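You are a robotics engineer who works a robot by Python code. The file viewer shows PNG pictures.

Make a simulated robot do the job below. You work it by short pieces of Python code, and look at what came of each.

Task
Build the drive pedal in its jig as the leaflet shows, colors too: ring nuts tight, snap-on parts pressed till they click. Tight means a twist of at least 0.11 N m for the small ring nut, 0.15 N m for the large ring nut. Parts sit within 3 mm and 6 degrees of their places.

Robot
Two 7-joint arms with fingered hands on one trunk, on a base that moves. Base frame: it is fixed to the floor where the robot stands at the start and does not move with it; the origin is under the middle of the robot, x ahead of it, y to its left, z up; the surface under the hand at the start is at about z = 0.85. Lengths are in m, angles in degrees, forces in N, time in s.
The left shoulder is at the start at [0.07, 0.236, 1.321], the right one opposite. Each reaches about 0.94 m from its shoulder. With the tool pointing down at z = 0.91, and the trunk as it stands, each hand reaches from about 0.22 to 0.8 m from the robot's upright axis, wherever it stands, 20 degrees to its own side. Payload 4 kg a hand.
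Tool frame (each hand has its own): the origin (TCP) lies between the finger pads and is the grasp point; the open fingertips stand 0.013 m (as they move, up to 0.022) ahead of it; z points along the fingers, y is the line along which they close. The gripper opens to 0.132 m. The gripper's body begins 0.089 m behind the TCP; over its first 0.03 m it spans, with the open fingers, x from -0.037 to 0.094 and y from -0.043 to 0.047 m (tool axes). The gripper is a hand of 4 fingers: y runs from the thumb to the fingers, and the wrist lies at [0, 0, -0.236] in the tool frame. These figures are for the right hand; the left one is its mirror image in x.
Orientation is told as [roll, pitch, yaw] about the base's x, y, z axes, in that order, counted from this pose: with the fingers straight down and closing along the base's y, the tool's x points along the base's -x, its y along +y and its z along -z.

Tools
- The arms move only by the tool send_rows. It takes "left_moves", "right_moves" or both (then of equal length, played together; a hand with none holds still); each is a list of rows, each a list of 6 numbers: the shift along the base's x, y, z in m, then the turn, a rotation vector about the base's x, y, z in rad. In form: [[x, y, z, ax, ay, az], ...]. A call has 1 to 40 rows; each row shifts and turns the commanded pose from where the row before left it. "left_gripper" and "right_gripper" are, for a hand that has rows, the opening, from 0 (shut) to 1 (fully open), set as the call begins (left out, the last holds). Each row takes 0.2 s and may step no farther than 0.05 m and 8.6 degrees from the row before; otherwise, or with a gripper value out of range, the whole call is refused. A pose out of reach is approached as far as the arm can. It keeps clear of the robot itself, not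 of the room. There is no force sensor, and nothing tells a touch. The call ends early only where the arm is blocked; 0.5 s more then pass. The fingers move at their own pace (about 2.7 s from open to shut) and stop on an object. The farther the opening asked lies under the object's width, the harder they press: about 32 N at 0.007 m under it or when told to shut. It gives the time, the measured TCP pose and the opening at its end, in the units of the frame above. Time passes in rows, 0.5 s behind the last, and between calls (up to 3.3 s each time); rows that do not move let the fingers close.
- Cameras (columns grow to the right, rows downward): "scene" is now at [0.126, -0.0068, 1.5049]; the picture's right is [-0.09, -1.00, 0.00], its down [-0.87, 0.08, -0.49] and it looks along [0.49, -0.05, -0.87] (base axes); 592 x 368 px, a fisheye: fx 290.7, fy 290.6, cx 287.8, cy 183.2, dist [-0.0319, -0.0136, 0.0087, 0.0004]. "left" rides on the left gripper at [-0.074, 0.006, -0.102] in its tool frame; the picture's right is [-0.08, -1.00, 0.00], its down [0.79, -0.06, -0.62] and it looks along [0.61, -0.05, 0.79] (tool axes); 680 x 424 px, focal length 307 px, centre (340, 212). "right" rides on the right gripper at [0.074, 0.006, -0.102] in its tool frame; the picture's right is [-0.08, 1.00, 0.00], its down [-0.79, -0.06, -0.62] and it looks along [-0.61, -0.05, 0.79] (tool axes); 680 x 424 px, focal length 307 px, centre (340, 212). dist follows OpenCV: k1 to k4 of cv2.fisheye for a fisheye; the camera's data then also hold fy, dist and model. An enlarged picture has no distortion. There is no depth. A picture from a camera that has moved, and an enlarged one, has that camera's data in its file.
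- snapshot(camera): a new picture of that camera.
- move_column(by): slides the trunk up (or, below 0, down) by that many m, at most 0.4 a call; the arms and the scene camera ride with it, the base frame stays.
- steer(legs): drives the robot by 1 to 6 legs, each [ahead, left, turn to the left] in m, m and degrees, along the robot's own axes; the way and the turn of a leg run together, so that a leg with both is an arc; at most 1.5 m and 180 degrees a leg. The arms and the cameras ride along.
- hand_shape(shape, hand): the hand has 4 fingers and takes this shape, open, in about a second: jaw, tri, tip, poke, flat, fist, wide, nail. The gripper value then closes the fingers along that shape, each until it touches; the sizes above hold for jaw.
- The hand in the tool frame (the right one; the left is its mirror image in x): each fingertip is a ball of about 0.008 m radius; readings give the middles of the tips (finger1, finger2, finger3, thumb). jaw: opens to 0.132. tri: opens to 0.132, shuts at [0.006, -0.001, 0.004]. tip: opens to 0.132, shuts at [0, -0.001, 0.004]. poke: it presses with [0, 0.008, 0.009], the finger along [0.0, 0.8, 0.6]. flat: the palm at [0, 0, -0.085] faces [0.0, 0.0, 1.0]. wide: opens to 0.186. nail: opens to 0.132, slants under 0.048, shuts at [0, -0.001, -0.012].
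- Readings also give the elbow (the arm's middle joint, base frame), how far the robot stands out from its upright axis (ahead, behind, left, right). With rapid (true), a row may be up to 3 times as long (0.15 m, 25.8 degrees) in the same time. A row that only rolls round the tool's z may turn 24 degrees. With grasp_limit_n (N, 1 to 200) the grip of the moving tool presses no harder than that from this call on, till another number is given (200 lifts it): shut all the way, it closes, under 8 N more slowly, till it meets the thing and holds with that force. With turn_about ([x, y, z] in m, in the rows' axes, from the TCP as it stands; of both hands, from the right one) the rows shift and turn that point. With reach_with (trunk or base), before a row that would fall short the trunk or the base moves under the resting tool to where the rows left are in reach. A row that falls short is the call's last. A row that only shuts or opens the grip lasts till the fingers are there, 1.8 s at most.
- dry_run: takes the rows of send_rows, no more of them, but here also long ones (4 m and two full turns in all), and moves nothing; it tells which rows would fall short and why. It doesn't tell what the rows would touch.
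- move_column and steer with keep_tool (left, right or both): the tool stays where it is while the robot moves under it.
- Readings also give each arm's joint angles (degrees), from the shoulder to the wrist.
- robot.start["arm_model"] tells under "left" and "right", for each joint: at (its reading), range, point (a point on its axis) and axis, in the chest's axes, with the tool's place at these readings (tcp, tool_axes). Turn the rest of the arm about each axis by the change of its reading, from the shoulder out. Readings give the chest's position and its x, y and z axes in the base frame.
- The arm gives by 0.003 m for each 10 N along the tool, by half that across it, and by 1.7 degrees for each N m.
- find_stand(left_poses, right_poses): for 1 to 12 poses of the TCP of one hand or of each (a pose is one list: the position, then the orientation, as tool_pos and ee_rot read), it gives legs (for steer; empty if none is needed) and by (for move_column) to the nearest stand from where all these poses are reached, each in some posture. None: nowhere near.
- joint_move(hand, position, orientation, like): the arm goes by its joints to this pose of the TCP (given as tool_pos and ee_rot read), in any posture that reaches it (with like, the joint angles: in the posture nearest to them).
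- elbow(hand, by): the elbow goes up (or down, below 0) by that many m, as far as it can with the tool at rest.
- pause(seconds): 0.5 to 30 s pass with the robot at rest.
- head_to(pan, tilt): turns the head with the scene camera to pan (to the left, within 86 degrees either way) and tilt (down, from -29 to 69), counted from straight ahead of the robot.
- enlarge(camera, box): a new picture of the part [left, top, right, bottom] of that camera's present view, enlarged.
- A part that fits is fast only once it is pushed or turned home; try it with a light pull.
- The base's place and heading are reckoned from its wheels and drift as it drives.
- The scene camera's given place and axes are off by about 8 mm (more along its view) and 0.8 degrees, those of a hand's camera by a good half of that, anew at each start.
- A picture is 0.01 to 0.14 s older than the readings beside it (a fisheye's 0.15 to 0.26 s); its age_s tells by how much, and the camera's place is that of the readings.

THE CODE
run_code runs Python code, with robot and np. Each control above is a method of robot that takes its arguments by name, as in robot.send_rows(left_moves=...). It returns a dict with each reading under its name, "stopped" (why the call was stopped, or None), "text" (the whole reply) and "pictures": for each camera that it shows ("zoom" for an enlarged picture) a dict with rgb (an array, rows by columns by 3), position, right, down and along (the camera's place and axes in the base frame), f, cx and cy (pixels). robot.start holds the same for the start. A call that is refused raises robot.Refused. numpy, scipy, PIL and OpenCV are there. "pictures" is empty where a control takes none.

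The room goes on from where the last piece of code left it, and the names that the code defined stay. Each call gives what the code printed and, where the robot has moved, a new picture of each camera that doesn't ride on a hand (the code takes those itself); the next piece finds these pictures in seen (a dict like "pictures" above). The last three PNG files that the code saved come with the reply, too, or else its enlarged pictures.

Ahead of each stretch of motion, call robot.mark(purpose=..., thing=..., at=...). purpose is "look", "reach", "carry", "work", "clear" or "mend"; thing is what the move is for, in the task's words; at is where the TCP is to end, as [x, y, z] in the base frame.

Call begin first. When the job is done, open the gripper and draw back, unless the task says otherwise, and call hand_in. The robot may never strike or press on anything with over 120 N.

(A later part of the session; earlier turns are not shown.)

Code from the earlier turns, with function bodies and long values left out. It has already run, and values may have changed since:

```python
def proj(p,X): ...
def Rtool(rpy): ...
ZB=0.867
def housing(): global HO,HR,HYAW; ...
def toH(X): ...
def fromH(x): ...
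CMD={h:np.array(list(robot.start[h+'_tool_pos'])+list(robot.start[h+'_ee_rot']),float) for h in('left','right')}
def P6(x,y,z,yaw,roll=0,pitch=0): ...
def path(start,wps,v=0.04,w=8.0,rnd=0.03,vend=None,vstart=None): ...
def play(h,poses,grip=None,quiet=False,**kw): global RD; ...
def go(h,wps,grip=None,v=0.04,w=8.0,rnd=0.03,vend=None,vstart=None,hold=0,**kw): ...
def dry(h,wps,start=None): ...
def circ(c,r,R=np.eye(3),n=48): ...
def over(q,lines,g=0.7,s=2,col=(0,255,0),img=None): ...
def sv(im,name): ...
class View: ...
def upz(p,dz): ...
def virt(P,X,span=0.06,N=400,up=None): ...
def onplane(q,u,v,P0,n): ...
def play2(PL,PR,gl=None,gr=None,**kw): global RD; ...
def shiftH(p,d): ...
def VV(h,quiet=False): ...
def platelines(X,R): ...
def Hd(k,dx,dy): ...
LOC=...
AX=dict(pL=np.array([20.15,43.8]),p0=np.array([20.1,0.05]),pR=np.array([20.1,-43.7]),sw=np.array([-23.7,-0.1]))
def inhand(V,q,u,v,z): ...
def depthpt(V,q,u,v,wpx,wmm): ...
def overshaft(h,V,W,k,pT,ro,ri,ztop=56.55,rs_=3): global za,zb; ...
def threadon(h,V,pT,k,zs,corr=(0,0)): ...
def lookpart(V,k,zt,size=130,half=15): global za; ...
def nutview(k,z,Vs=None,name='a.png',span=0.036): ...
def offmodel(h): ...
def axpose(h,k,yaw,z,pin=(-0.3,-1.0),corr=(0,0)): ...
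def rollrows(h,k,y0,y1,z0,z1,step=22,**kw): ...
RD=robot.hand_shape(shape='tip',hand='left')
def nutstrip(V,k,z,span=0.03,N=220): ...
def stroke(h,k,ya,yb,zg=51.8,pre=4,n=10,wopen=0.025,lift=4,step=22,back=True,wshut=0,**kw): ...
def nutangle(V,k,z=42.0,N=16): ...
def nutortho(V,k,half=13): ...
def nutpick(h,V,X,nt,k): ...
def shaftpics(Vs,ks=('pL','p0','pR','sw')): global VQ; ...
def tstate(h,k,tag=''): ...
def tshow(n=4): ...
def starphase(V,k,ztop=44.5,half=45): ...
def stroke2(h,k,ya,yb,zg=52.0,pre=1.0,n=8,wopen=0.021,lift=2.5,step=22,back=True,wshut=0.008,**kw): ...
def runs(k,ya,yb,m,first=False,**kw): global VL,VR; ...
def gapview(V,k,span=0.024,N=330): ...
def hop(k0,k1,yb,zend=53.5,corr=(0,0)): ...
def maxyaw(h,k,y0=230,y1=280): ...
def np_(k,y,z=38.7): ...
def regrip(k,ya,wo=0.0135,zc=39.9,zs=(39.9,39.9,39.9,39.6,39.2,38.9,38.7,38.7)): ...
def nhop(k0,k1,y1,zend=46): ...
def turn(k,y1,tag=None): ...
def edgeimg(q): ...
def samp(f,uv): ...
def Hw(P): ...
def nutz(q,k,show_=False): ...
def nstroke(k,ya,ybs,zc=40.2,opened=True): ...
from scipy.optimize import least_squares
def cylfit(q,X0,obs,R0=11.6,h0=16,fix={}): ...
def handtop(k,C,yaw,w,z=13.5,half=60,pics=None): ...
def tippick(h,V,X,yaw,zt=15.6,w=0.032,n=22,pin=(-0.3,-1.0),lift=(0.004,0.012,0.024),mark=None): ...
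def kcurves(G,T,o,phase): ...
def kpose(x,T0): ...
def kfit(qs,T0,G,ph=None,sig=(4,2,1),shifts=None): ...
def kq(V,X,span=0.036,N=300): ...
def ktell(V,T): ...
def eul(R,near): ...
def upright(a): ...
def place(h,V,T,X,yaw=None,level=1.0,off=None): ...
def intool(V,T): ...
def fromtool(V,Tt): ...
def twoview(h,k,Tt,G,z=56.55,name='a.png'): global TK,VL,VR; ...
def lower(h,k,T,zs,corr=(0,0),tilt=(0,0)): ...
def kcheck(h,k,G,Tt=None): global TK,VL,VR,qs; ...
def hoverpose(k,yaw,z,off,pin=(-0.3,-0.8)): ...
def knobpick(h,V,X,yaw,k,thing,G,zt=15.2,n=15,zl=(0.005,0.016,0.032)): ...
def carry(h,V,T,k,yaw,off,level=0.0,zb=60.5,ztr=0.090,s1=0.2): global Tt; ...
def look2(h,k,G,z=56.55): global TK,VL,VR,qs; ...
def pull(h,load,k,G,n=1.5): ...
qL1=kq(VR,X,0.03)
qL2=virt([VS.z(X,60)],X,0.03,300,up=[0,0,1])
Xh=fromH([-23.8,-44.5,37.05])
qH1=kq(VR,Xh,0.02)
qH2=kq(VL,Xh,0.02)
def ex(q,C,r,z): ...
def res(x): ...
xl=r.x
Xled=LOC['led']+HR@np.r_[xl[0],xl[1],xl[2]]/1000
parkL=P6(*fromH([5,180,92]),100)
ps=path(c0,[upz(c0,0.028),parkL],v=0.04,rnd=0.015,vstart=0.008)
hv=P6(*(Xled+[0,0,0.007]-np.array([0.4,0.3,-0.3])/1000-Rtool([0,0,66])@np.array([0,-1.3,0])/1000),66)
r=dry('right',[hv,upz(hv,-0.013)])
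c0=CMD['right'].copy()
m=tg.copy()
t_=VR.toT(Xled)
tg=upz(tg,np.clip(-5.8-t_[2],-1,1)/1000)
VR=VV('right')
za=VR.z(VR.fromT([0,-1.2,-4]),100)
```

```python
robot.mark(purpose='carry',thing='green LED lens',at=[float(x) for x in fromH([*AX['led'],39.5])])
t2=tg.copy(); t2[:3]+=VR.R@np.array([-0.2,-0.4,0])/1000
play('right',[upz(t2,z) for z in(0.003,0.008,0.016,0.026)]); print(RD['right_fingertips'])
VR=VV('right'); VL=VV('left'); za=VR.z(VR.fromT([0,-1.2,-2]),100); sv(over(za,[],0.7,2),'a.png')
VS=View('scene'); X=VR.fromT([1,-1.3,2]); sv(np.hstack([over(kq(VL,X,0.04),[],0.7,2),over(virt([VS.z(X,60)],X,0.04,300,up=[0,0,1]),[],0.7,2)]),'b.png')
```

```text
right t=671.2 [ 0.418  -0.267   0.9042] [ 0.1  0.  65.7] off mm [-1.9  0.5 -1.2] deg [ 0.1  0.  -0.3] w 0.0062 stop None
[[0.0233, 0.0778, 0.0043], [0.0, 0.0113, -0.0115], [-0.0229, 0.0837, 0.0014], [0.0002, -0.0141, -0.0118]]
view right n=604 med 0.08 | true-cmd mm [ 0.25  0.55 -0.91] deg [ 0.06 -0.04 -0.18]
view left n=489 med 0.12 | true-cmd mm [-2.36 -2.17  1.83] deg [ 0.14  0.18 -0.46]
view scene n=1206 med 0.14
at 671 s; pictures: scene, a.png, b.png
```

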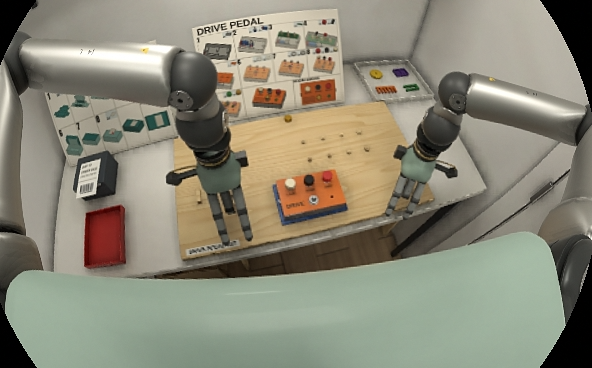

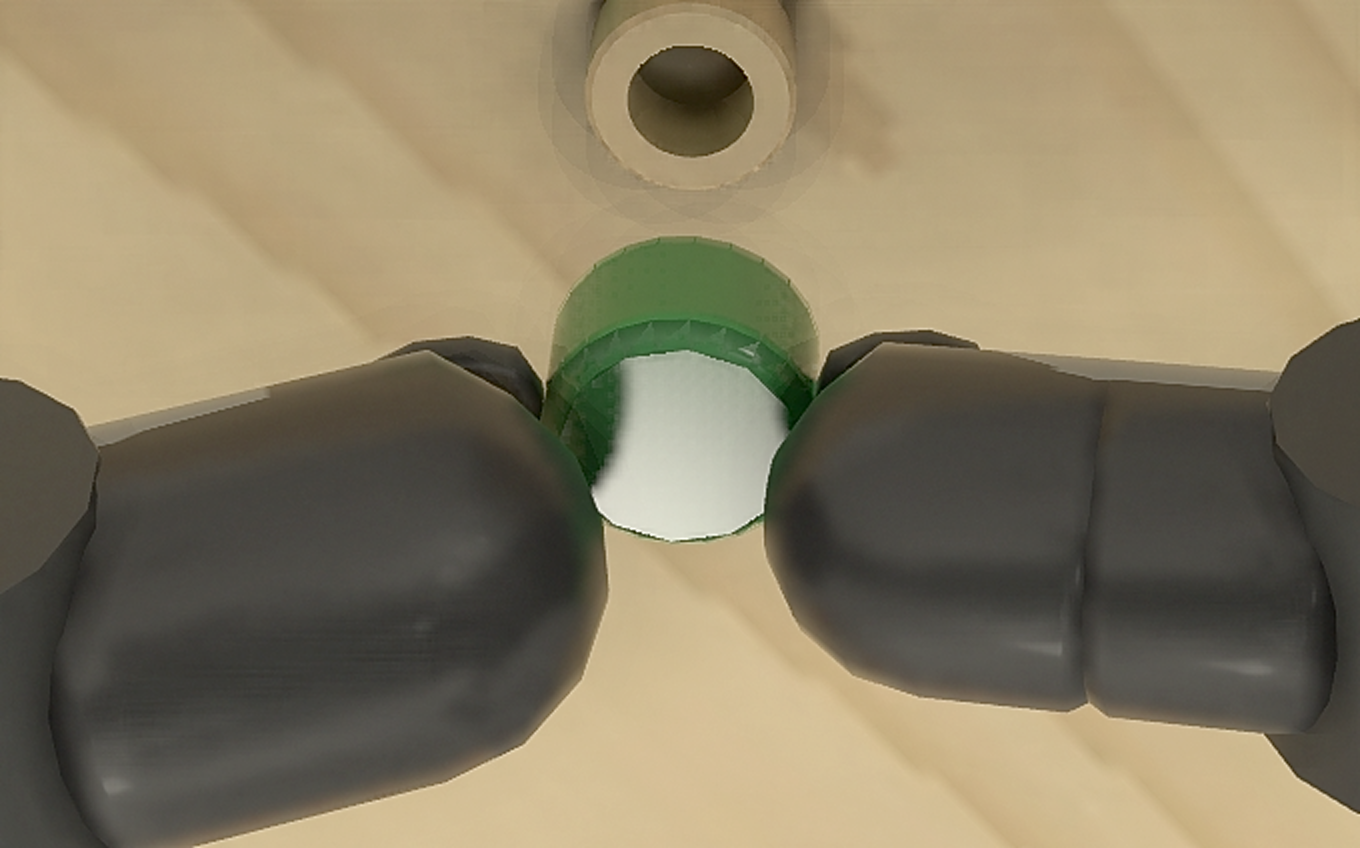

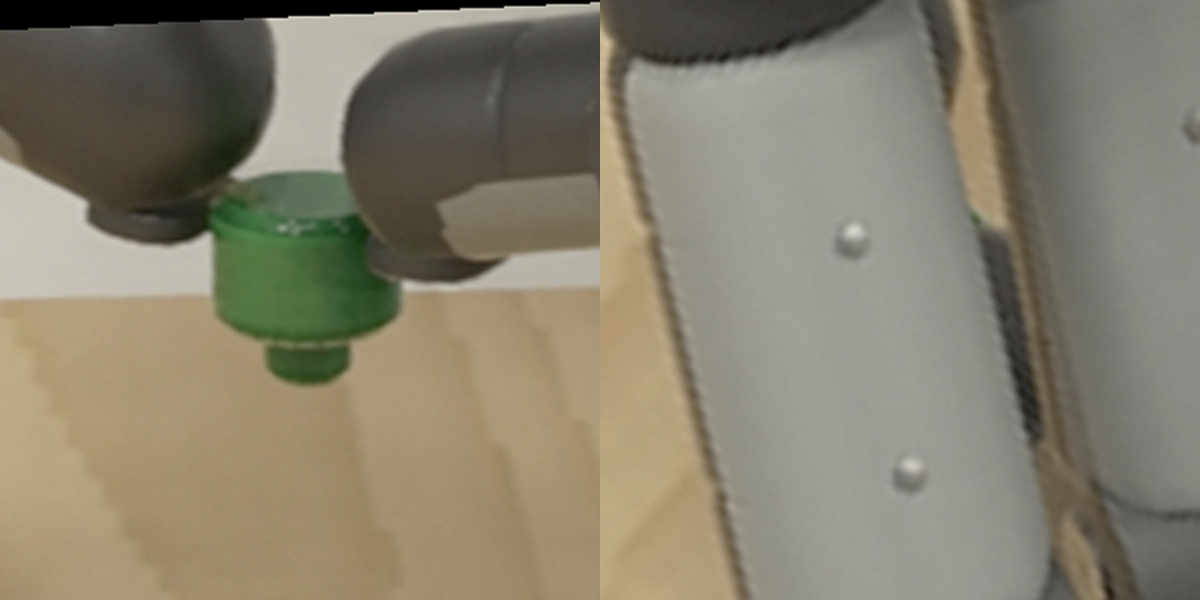

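```python
def ledpts(x,V):
    """x = top centre in the tool and the tilts; returns the circles in the world"""
    a=np.array([np.tan(np.radians(x[3])),np.tan(np.radians(x[4])),1.0]); a/=np.linalg.norm(a); u=np.cross([0,1,0],a); u/=np.linalg.norm(u); v=np.cross(a,u); A=np.linspace(0,2*np.pi,181)
    f=lambda r_,d_:np.array([V.fromT(p) for p in np.array(x[:3])+a*d_+r_*(np.cos(A)[:,None]*u+np.sin(A)[:,None]*v)])
    return dict(top=f(5.41,0),rim=f(6.39,1.4),bot=f(6.39,8.2),stem=f(2.85,12.5),cen=V.fromT(np.array(x[:3])+a*12.5))
def E(q,P): t=proj(q,P)*2; return t[:,0].min(),t[:,0].max(),t[:,1].min(),t[:,1].max()
qb=kq(VL,X,0.04)
def res(x):
    C=ledpts(x,VR); t=E(za,C['top']); b=E(za,C['bot']); s=E(qb,C['stem']); b2=E(qb,C['bot']); t2_=E(qb,C['top'])
    return [t[2]-351,t[3]-540,(t[0]+t[1])/2-679,b[2]-236,(b[0]+b[1])/2-686.5,((s[0]+s[1])/2-308.5)-((b2[0]+b2[1])/2-309),(b2[3]-343)-(t2_[2]-172),(x[2]+5.8)*5]
r=least_squares(res,[1,-1.2,-5.8,0,0]); print(np.round(r.x,2),np.round(r.fun,1)); xL=r.x
C=ledpts(xL,VR); print('stem end in tool',VR.toT(C['cen']))
ax_=VR.fromT(xL[:3])-C['cen']; ax_/=np.linalg.norm(ax_); TL=(np.c_[ax_,ax_,ax_],C['cen'])
tg=place('right',VR,TL,fromH([*AX['led'],41.0]),yaw=55,level=0.0,off=(0.9,-0.2,0.0))
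c0=CMD['right'].copy(); w1=c0+(tg-c0)*0.3; w1[2]=ZB+0.062; wps=[w1,upz(tg,0.013),tg]; r=dry('right',wps)
if 'every row is in reach' in r['text']:
    go('right',wps,v=0.035,rnd=0.015,vend=0.005)
def ledlook():
    global VR,VL,za,qb,C
    VR=VV('right'); VL=VV('left'); C=ledpts(xL,VR); Xh=fromH([*AX['led'],37.05]); print('stem end H',np.round(toH(C['cen']),2),'hole',AX['led'],RD['right_fingertips'])
    za=VR.z(VR.fromT([0,-1.2,1]),100); qb=kq(VL,(C['cen']+Xh)/2+[0,0,0.003],0.032)
    L=[C[k_] for k_ in('top','bot','stem')]; ia=over(za,L,0.7,2); over(za,[circ(Xh,0.0033)],col=(0,0,255),img=ia); sv(ia,'a.png')
    ib=over(qb,L,0.7,2); over(qb,[circ(Xh,0.0033)],col=(0,0,255),img=ib); sv(np.hstack([ib,over(qb,[],0.7,2)]),'b.png')
ledlook()
```

```text
[ 1.44 -0.93 -5.58 -0.61  0.39] [-0.2  1.9  0.2 -1.6 -0.2  0.6  0.1  1.1]
stem end in tool [ 1.306  -0.8431  6.918 ]
every row is in reach
right fingertips at the last pose, as now bent (base frame): [[0.327, -0.055, 0.913], [0.395, -0.075, 0.928], [0.348, -0.014, 0.916], [0.415, -0.089, 0.93]]
right t=673.3 [ 0.4055 -0.0803  0.9186] [ 0.2  0.  55.3] off mm [1.2 1.4 0.5] deg [0.2 0.  0.3] w 0.0061 stop None
view right n=412 med 0.10 | true-cmd mm [1.81 1.44 0.29] deg [ 0.16 -0.05  0.3 ]
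view left n=437 med 0.09 | true-cmd mm [-2.22 -1.33  1.45] deg [ 0.14  0.22 -0.47]
stem end H [-23.81 -42.5   41.28] hole [-24.95 -44.  ] [[0.0233, 0.0778, 0.0043], [0.0, 0.0113, -0.0115], [-0.0221, 0.0819, 0.0027], [0.0002, -0.0141, -0.0118]]
at 673 s; pictures: scene, a.png, b.png
```

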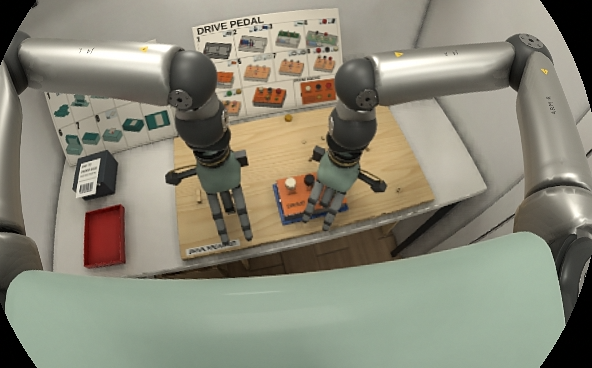

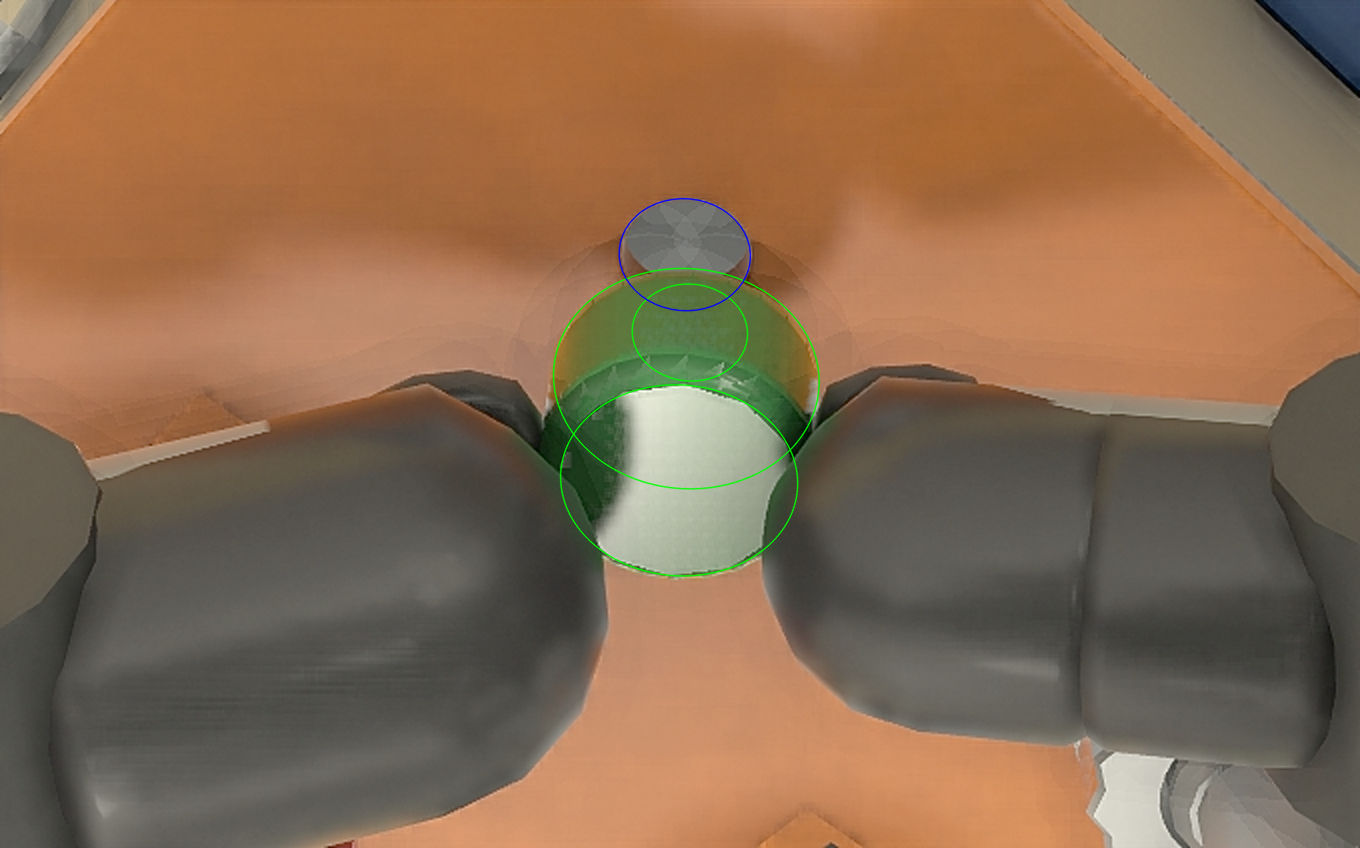

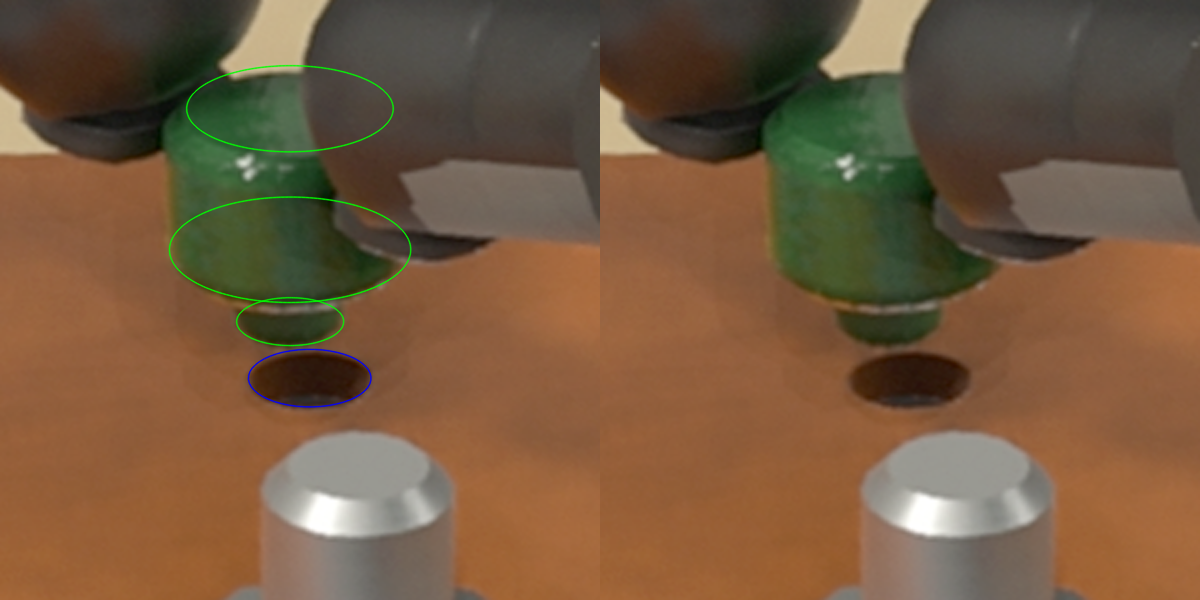

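```python
X=toH(C['cen']); d=AX['led']-X[:2]+np.array([-0.1,-0.05]); c0=CMD['right'].copy()
play('right',[shiftH(c0,[d[0]*0.8,d[1]*0.8,-1.2]),shiftH(c0,[d[0],d[1],38.2-X[2]])]); ledlook()
```

```text
right t=674.0 [ 0.4035 -0.0829  0.9141] [ 0.2 -0.1 55.3] off mm [ 0.2  0.5 -0.9] deg [ 0.2 -0.1  0.3] w 0.0061 stop None
view right n=363 med 0.09 | true-cmd mm [1.45 1.04 0.17] deg [ 0.21 -0.1   0.32]
view left n=394 med 0.09 | true-cmd mm [-2.23 -1.47  1.61] deg [ 0.15  0.21 -0.46]
stem end H [-25.46 -44.38  38.08] hole [-24.95 -44.  ] [[0.0233, 0.0778, 0.0043], [0.0, 0.0113, -0.0115], [-0.0221, 0.0819, 0.0027], [0.0002, -0.0141, -0.0118]]
at 674 s; pictures: scene, a.png, b.png
```

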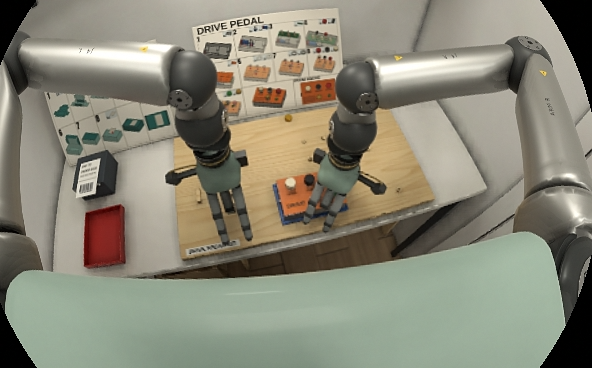

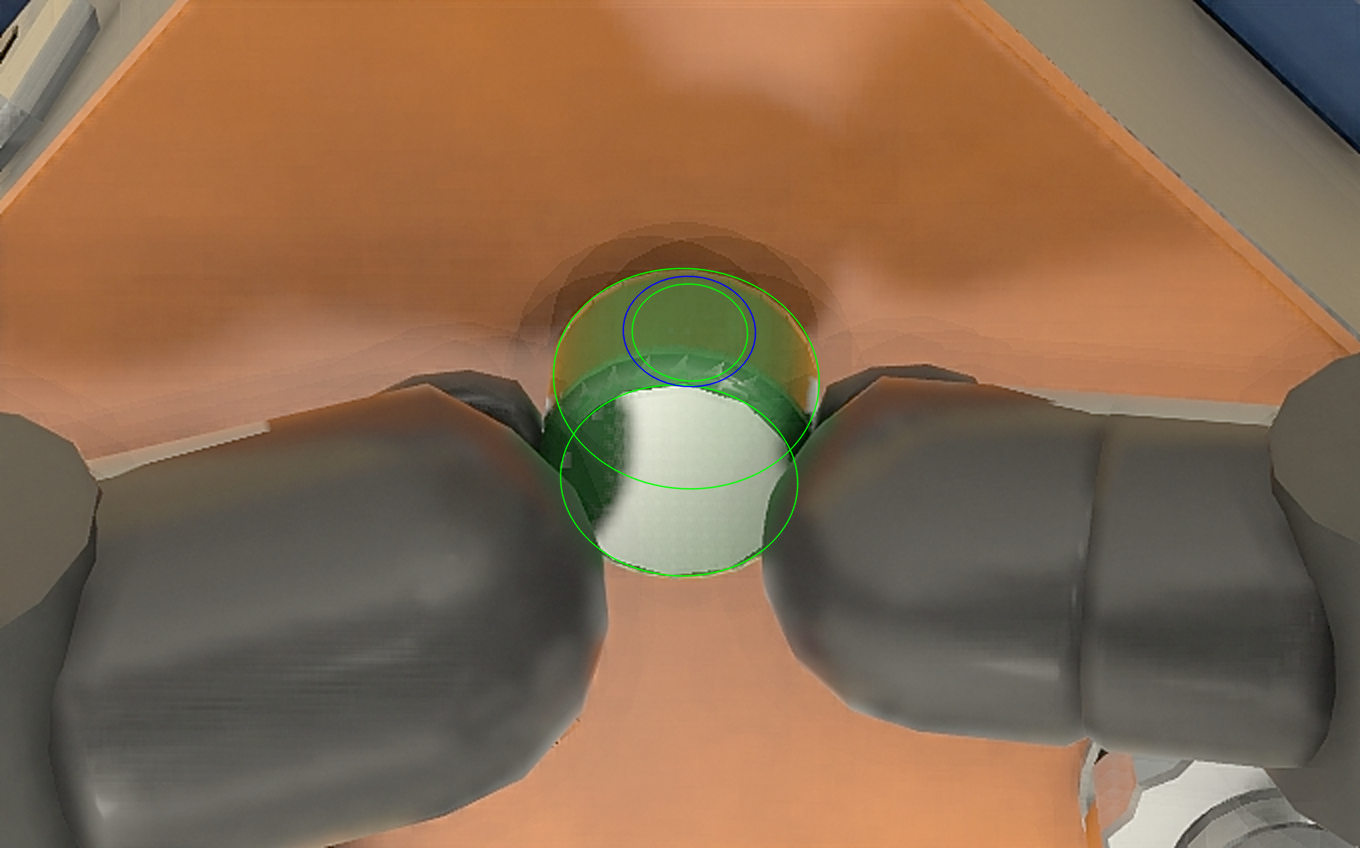

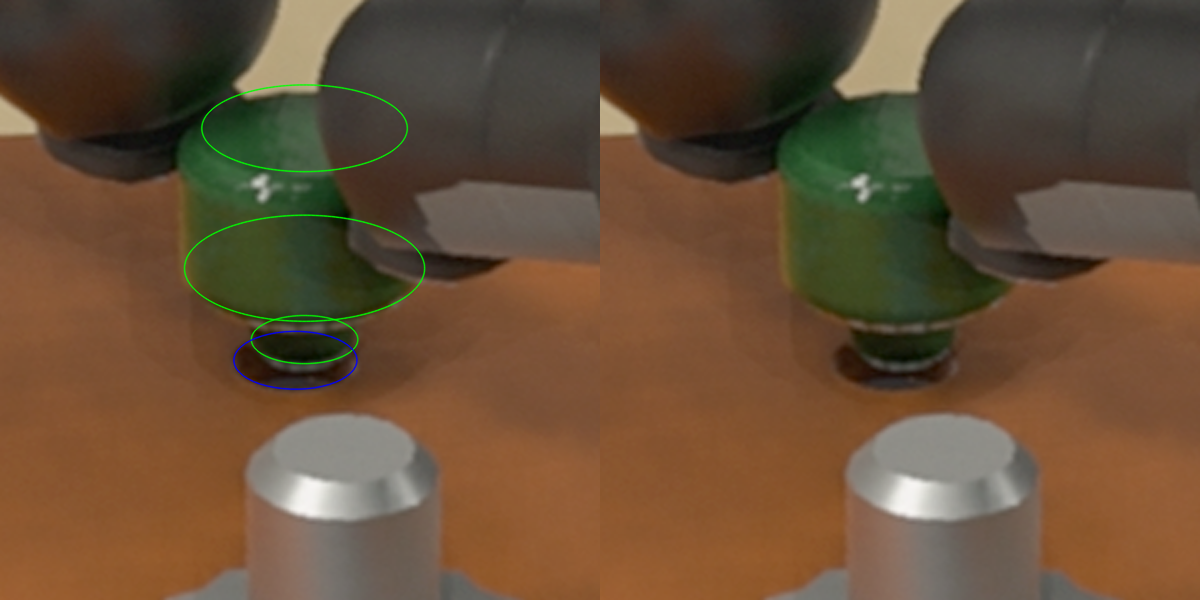

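```python
X=toH(C['cen']); c0=CMD['right'].copy()
play('right',[shiftH(c0,[0.35,0.3,z-X[2]]) for z in(37.6,36.2,34.8)]); ledlook()
```

```text
right t=674.9 [ 0.4027 -0.082   0.911 ] [ 0.2 -0.1 55.3] off mm [-0.9  1.1 -0.7] deg [ 0.2 -0.1  0.3] w 0.0063 stop None
view right n=385 med 0.09 | true-cmd mm [1.27 0.87 0.04] deg [ 0.2  -0.12  0.31]
view left n=399 med 0.10 | true-cmd mm [-2.3 -1.3  1.6] deg [ 0.15  0.21 -0.45]
stem end H [-25.32 -44.22  34.67] hole [-24.95 -44.  ] [[0.0233, 0.0778, 0.0043], [0.0, 0.0113, -0.0115], [-0.0221, 0.0819, 0.0027], [0.0002, -0.0141, -0.0118]]
at 675 s; pictures: scene, a.png, b.png
```

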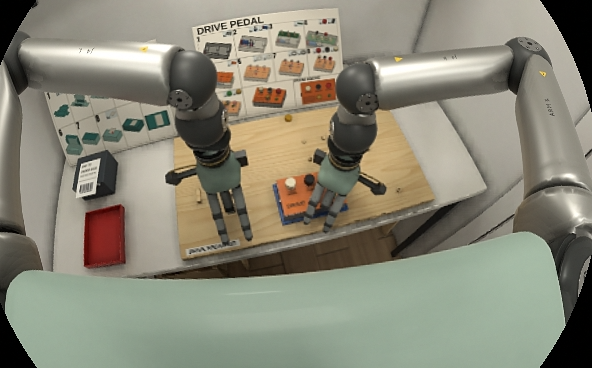

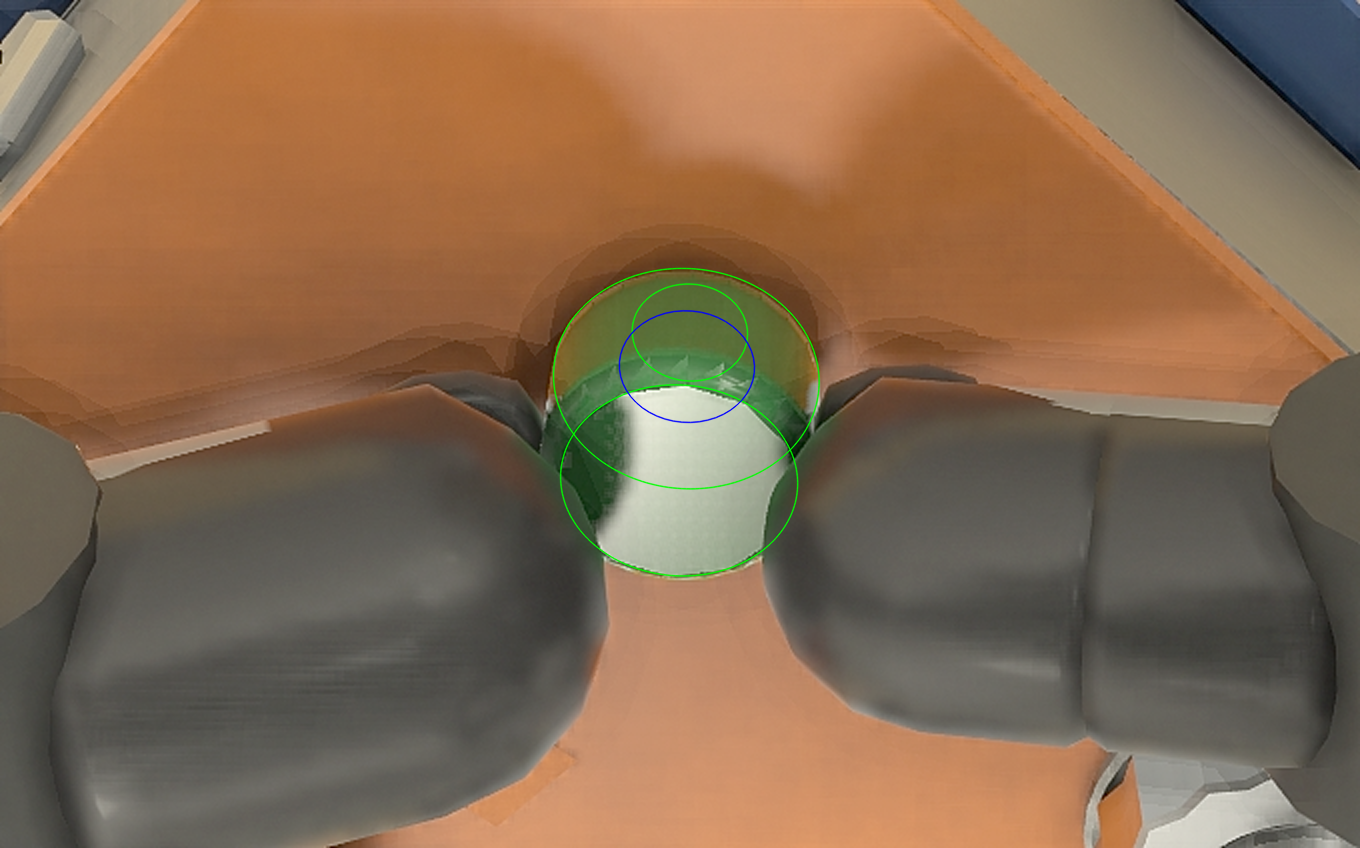

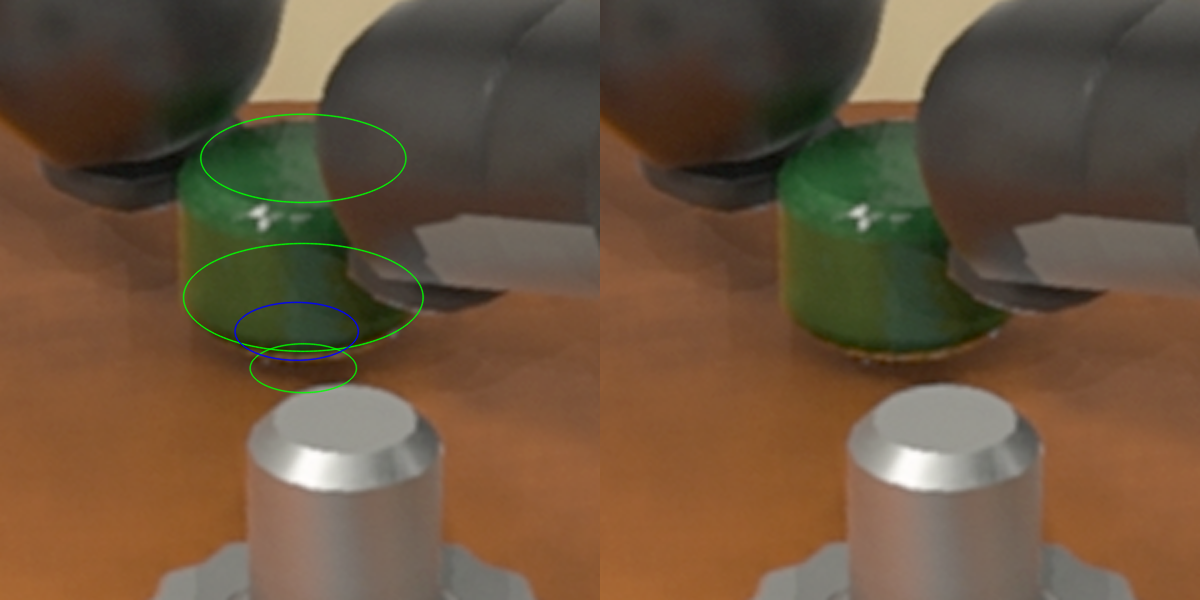

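```python
robot.mark(purpose='work',thing='green LED lens',at=[float(x) for x in fromH([*AX['led'],39.5])])
cP=CMD['right'].copy()
play('right',[cP,cP]+[shiftH(cP,[0.2,0.1,-z]) for z in(1,2,3.5,5,6.3,7)],grip=0,grasp_limit_n=28)
def ledseat():
    global VR,VL
    VR=VV('right'); VL=VV('left'); Xh=fromH([*AX['led'],37.05]); print('TCP H',toH(VR.fromT([0,0,0])),RD['right_fingertips'])
    L=[circ(Xh+[0,0,0.0082],0.00541),circ(Xh,0.00639)]
    za=VR.z(Xh+[0,0,0.005],100); sv(over(za,L,0.7,2),'a.png'); q=kq(VL,Xh+[0,0,0.005],0.032); sv(np.hstack([over(q,L,0.7,2),over(q,[],0.7,2)]),'b.png')
ledseat()
```

```text
right t=676.5 [ 0.4033 -0.081   0.9103] [ 0.1 -0.2 55.2] off mm [-0.5  1.9  5.6] deg [ 0.1 -0.2  0.2] w 0.0049 stop None
view right n=359 med 0.10 | true-cmd mm [1.7  0.98 5.88] deg [ 0.07 -0.21  0.33]
view left n=473 med 0.10 | true-cmd mm [-2.85 -1.37  1.72] deg [ 0.1   0.24 -0.46]
TCP H [-24.4021 -42.5758  40.4357] [[0.0233, 0.0778, 0.0043], [0.0, 0.0113, -0.0115], [-0.0234, 0.0792, 0.0033], [-0.0001, -0.0125, -0.0126]]
at 677 s; pictures: scene, a.png, b.png
```

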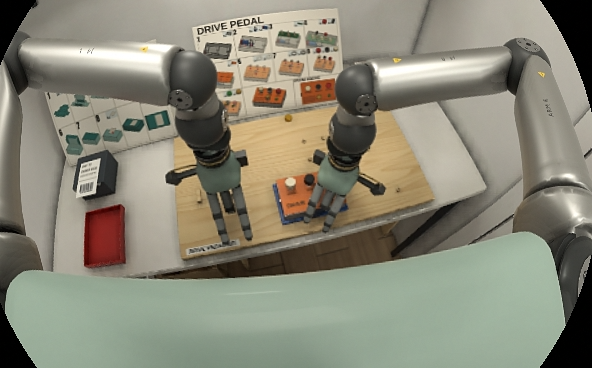

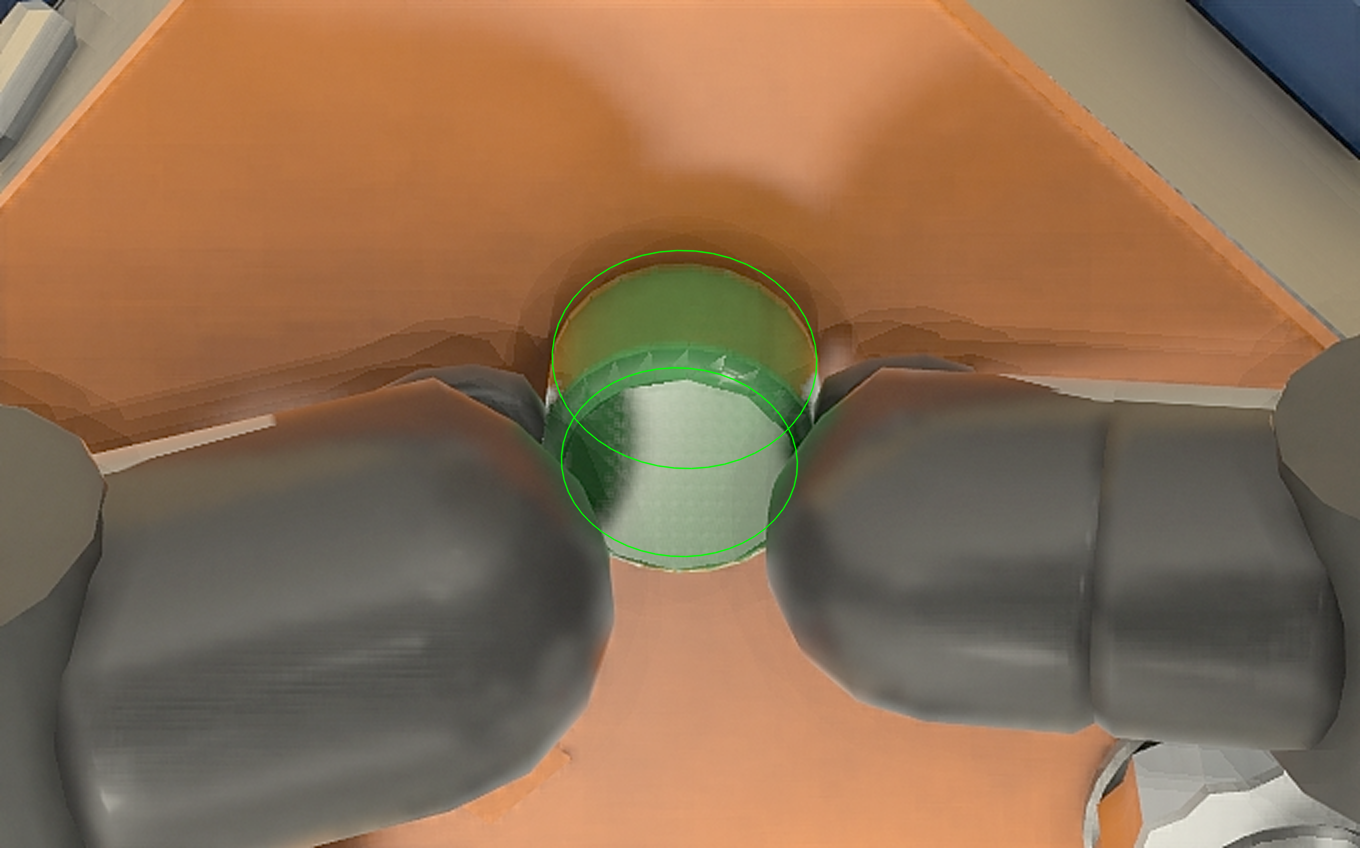

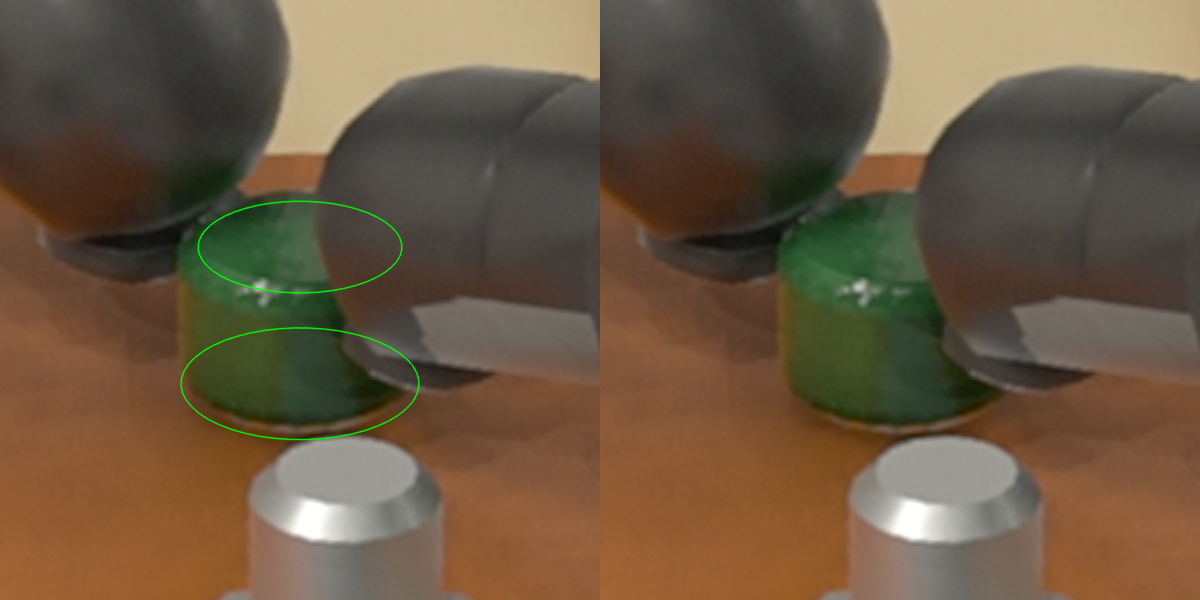

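```python
play('right',[shiftH(cP,[0.2,0.1,-z]) for z in(8.5,10,11.2)]); ledseat()
```

```text
right t=677.4 [ 0.4033 -0.0814  0.9094] [-0.1 -0.4 55.3] off mm [-0.5  1.5  8.9] deg [-0.1 -0.4  0.3] w 0.0071 stop None
view right n=325 med 0.09 | true-cmd mm [1.87 0.96 9.07] deg [-0.04 -0.34  0.36]
view left n=455 med 0.10 | true-cmd mm [-3.17 -1.32  1.78] deg [ 0.08  0.24 -0.46]
TCP H [-24.2327 -42.6191  39.4201] [[0.0233, 0.0778, 0.0043], [-0.0005, 0.0105, -0.0122], [-0.024, 0.0769, 0.0038], [-0.0001, -0.0125, -0.0126]]
at 677 s; pictures: scene, a.png, b.png
```

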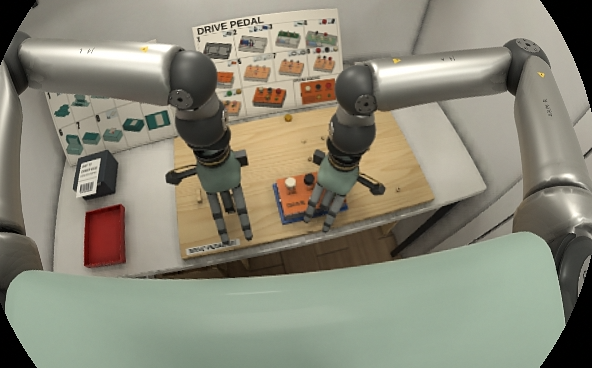

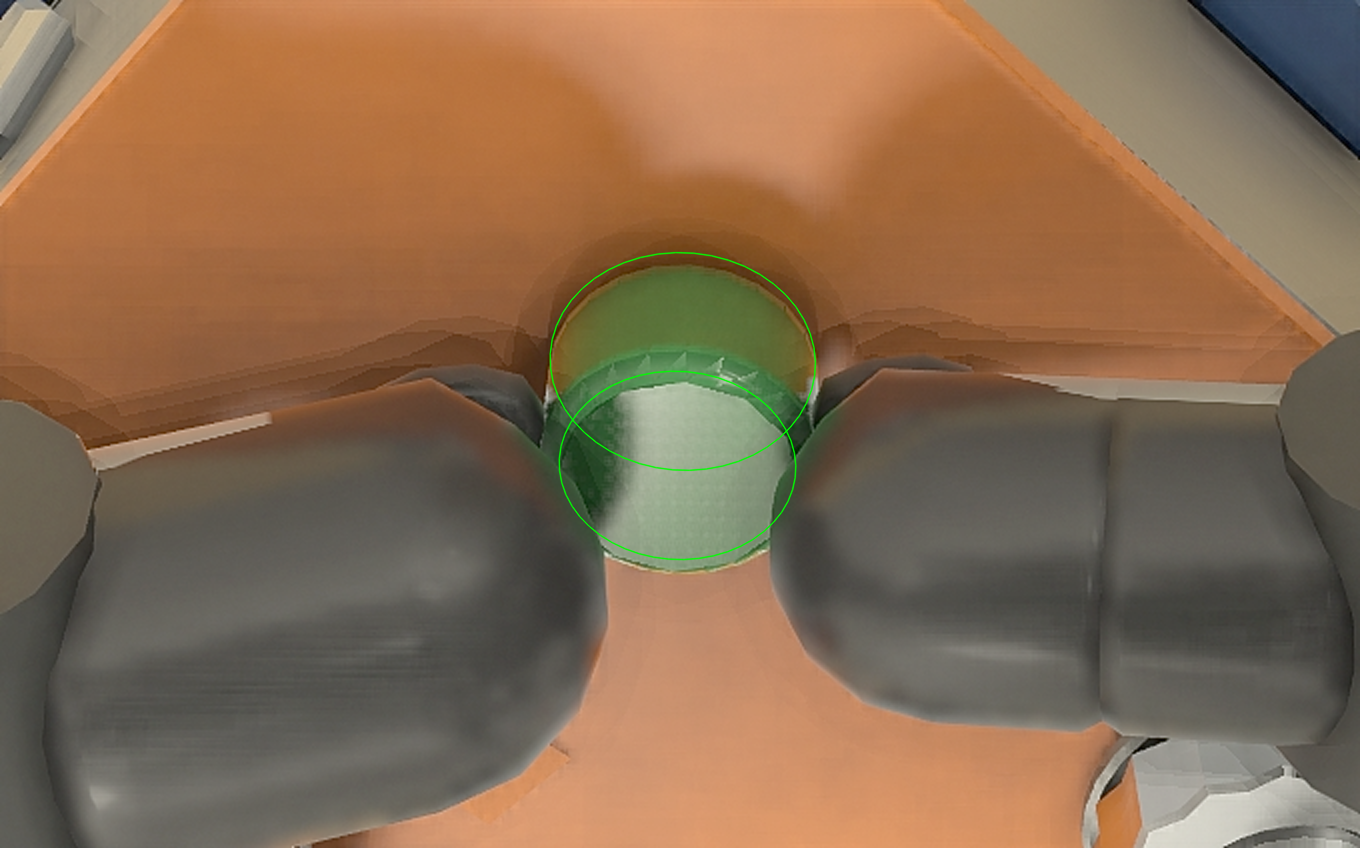

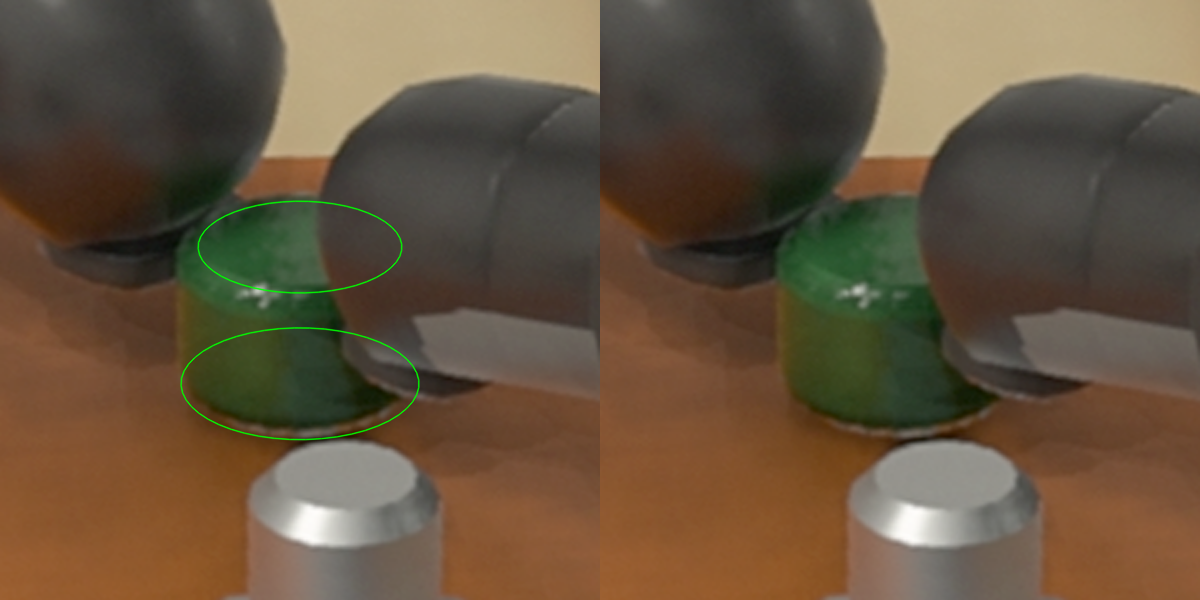

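```python
play('right',[shiftH(cP,[0.2,0.1,-z]) for z in(7,3.5,1.8)],quiet=True)
c2=CMD['right'].copy()
play('right',[c2,c2]+[upz(c2,z/1000) for z in(0.7,1.6,2.5)],grip=0,grasp_limit_n=2); ledseat()
```

```text
right t=680.3 [ 0.4029 -0.083   0.9118] [-0.1 -0.1 55. ] off mm [-0.9 -0.1 -0.6] deg [-0.1 -0.1  0. ] w 0.0058 stop None
view right n=370 med 0.09 | true-cmd mm [ 1.06  0.34 -0.43] deg [-0.05 -0.09  0.03]
view left n=437 med 0.10 | true-cmd mm [-2.21 -1.27  1.65] deg [ 0.14  0.23 -0.46]
TCP H [-25.124  -43.1147  41.8254] [[0.0234, 0.0933, -0.0053], [0.0, 0.0108, -0.0091], [-0.0232, 0.0932, -0.0051], [0.0, -0.0138, -0.012]]
at 680 s; pictures: scene, a.png, b.png
```

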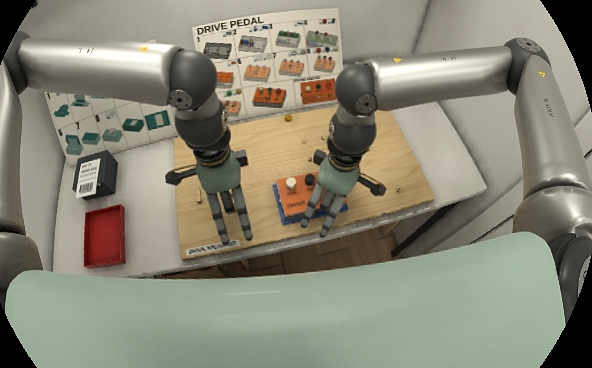

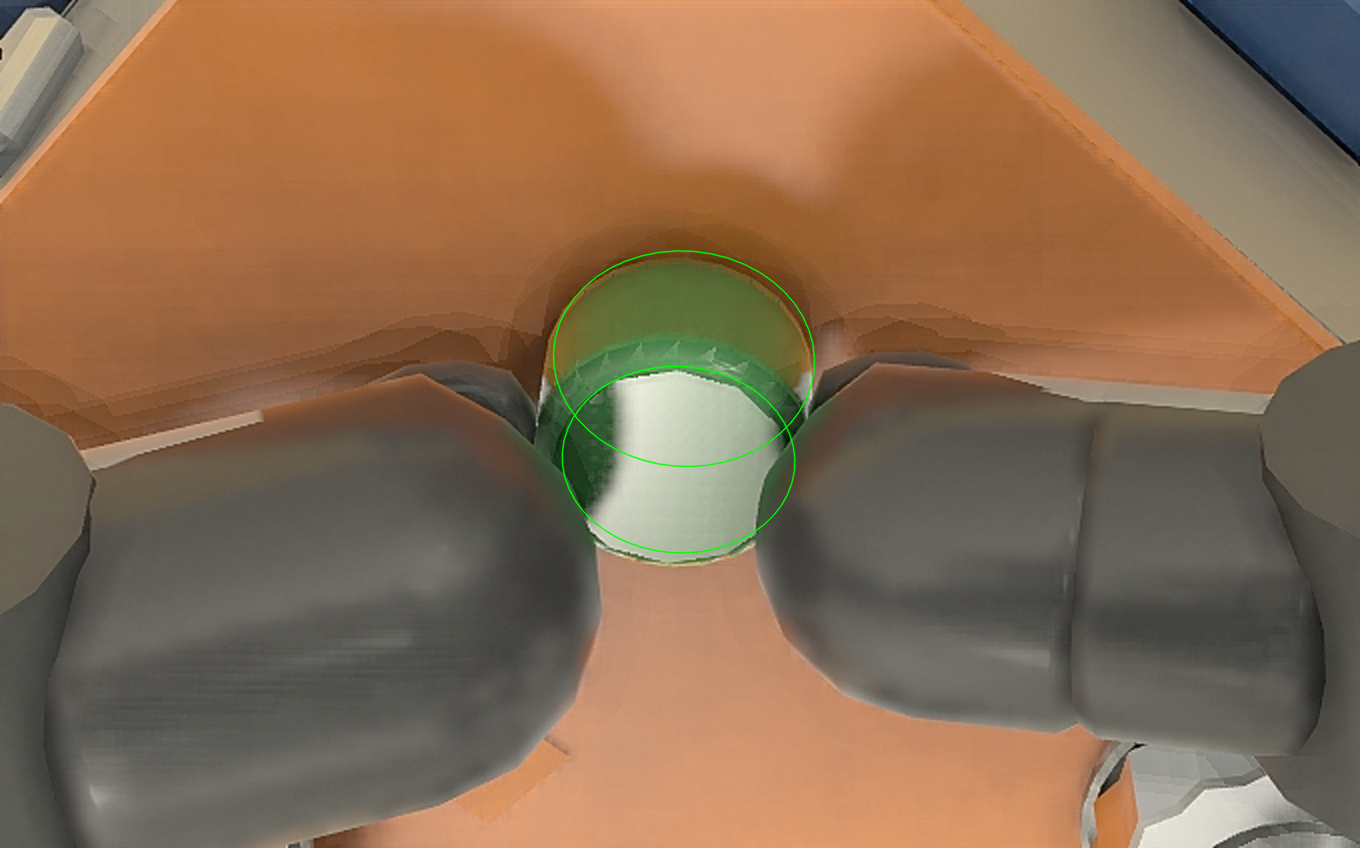

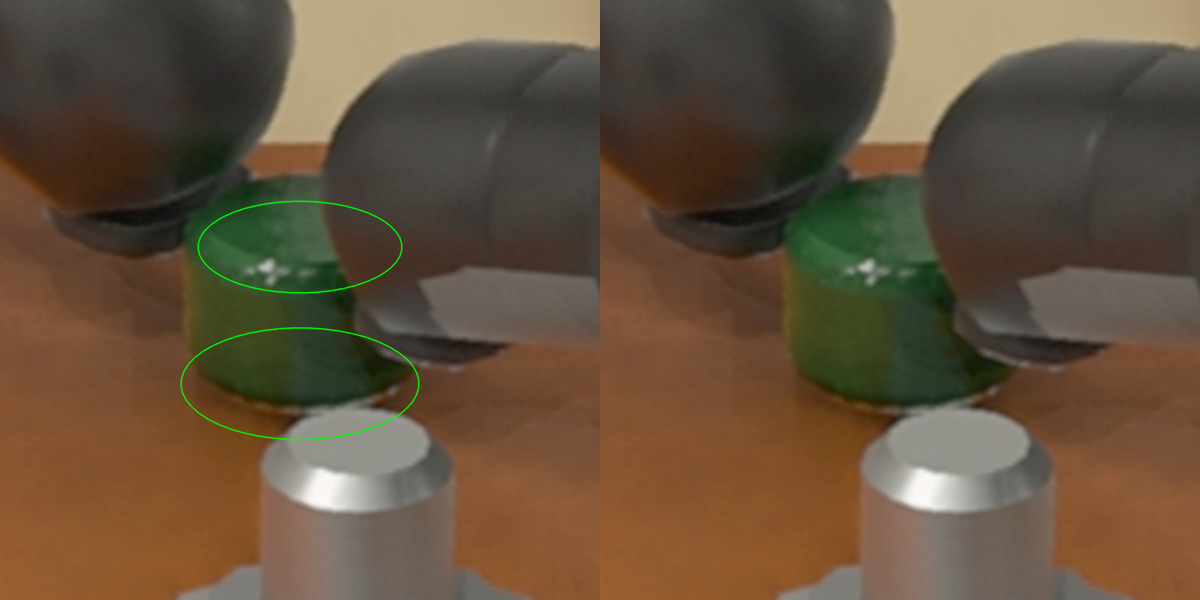

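```python
play('right',[upz(c2,z/1000) for z in(1.5,0.5,-0.3)]); ledseat()
shaftpics([VL],ks=('sw',))
```

```text
right t=681.2 [ 0.404  -0.083   0.9121] [-0.1 -0.1 55. ] off mm [ 0.2 -0.1  2.5] deg [-0.1 -0.1  0. ] w 0.0069 stop None
view right n=329 med 0.09 | true-cmd mm [1.29 0.31 1.61] deg [-0.08 -0.04 -0.01]
view left n=407 med 0.10 | true-cmd mm [-2.46 -1.32  1.77] deg [ 0.14  0.23 -0.46]
TCP H [-24.9021 -43.1745  41.0597] [[0.023, 0.0951, -0.0061], [-0.0004, 0.0104, -0.0104], [-0.0223, 0.0936, -0.0059], [0.0, -0.0138, -0.012]]
at 681 s; pictures: scene, b.png, a.png
```

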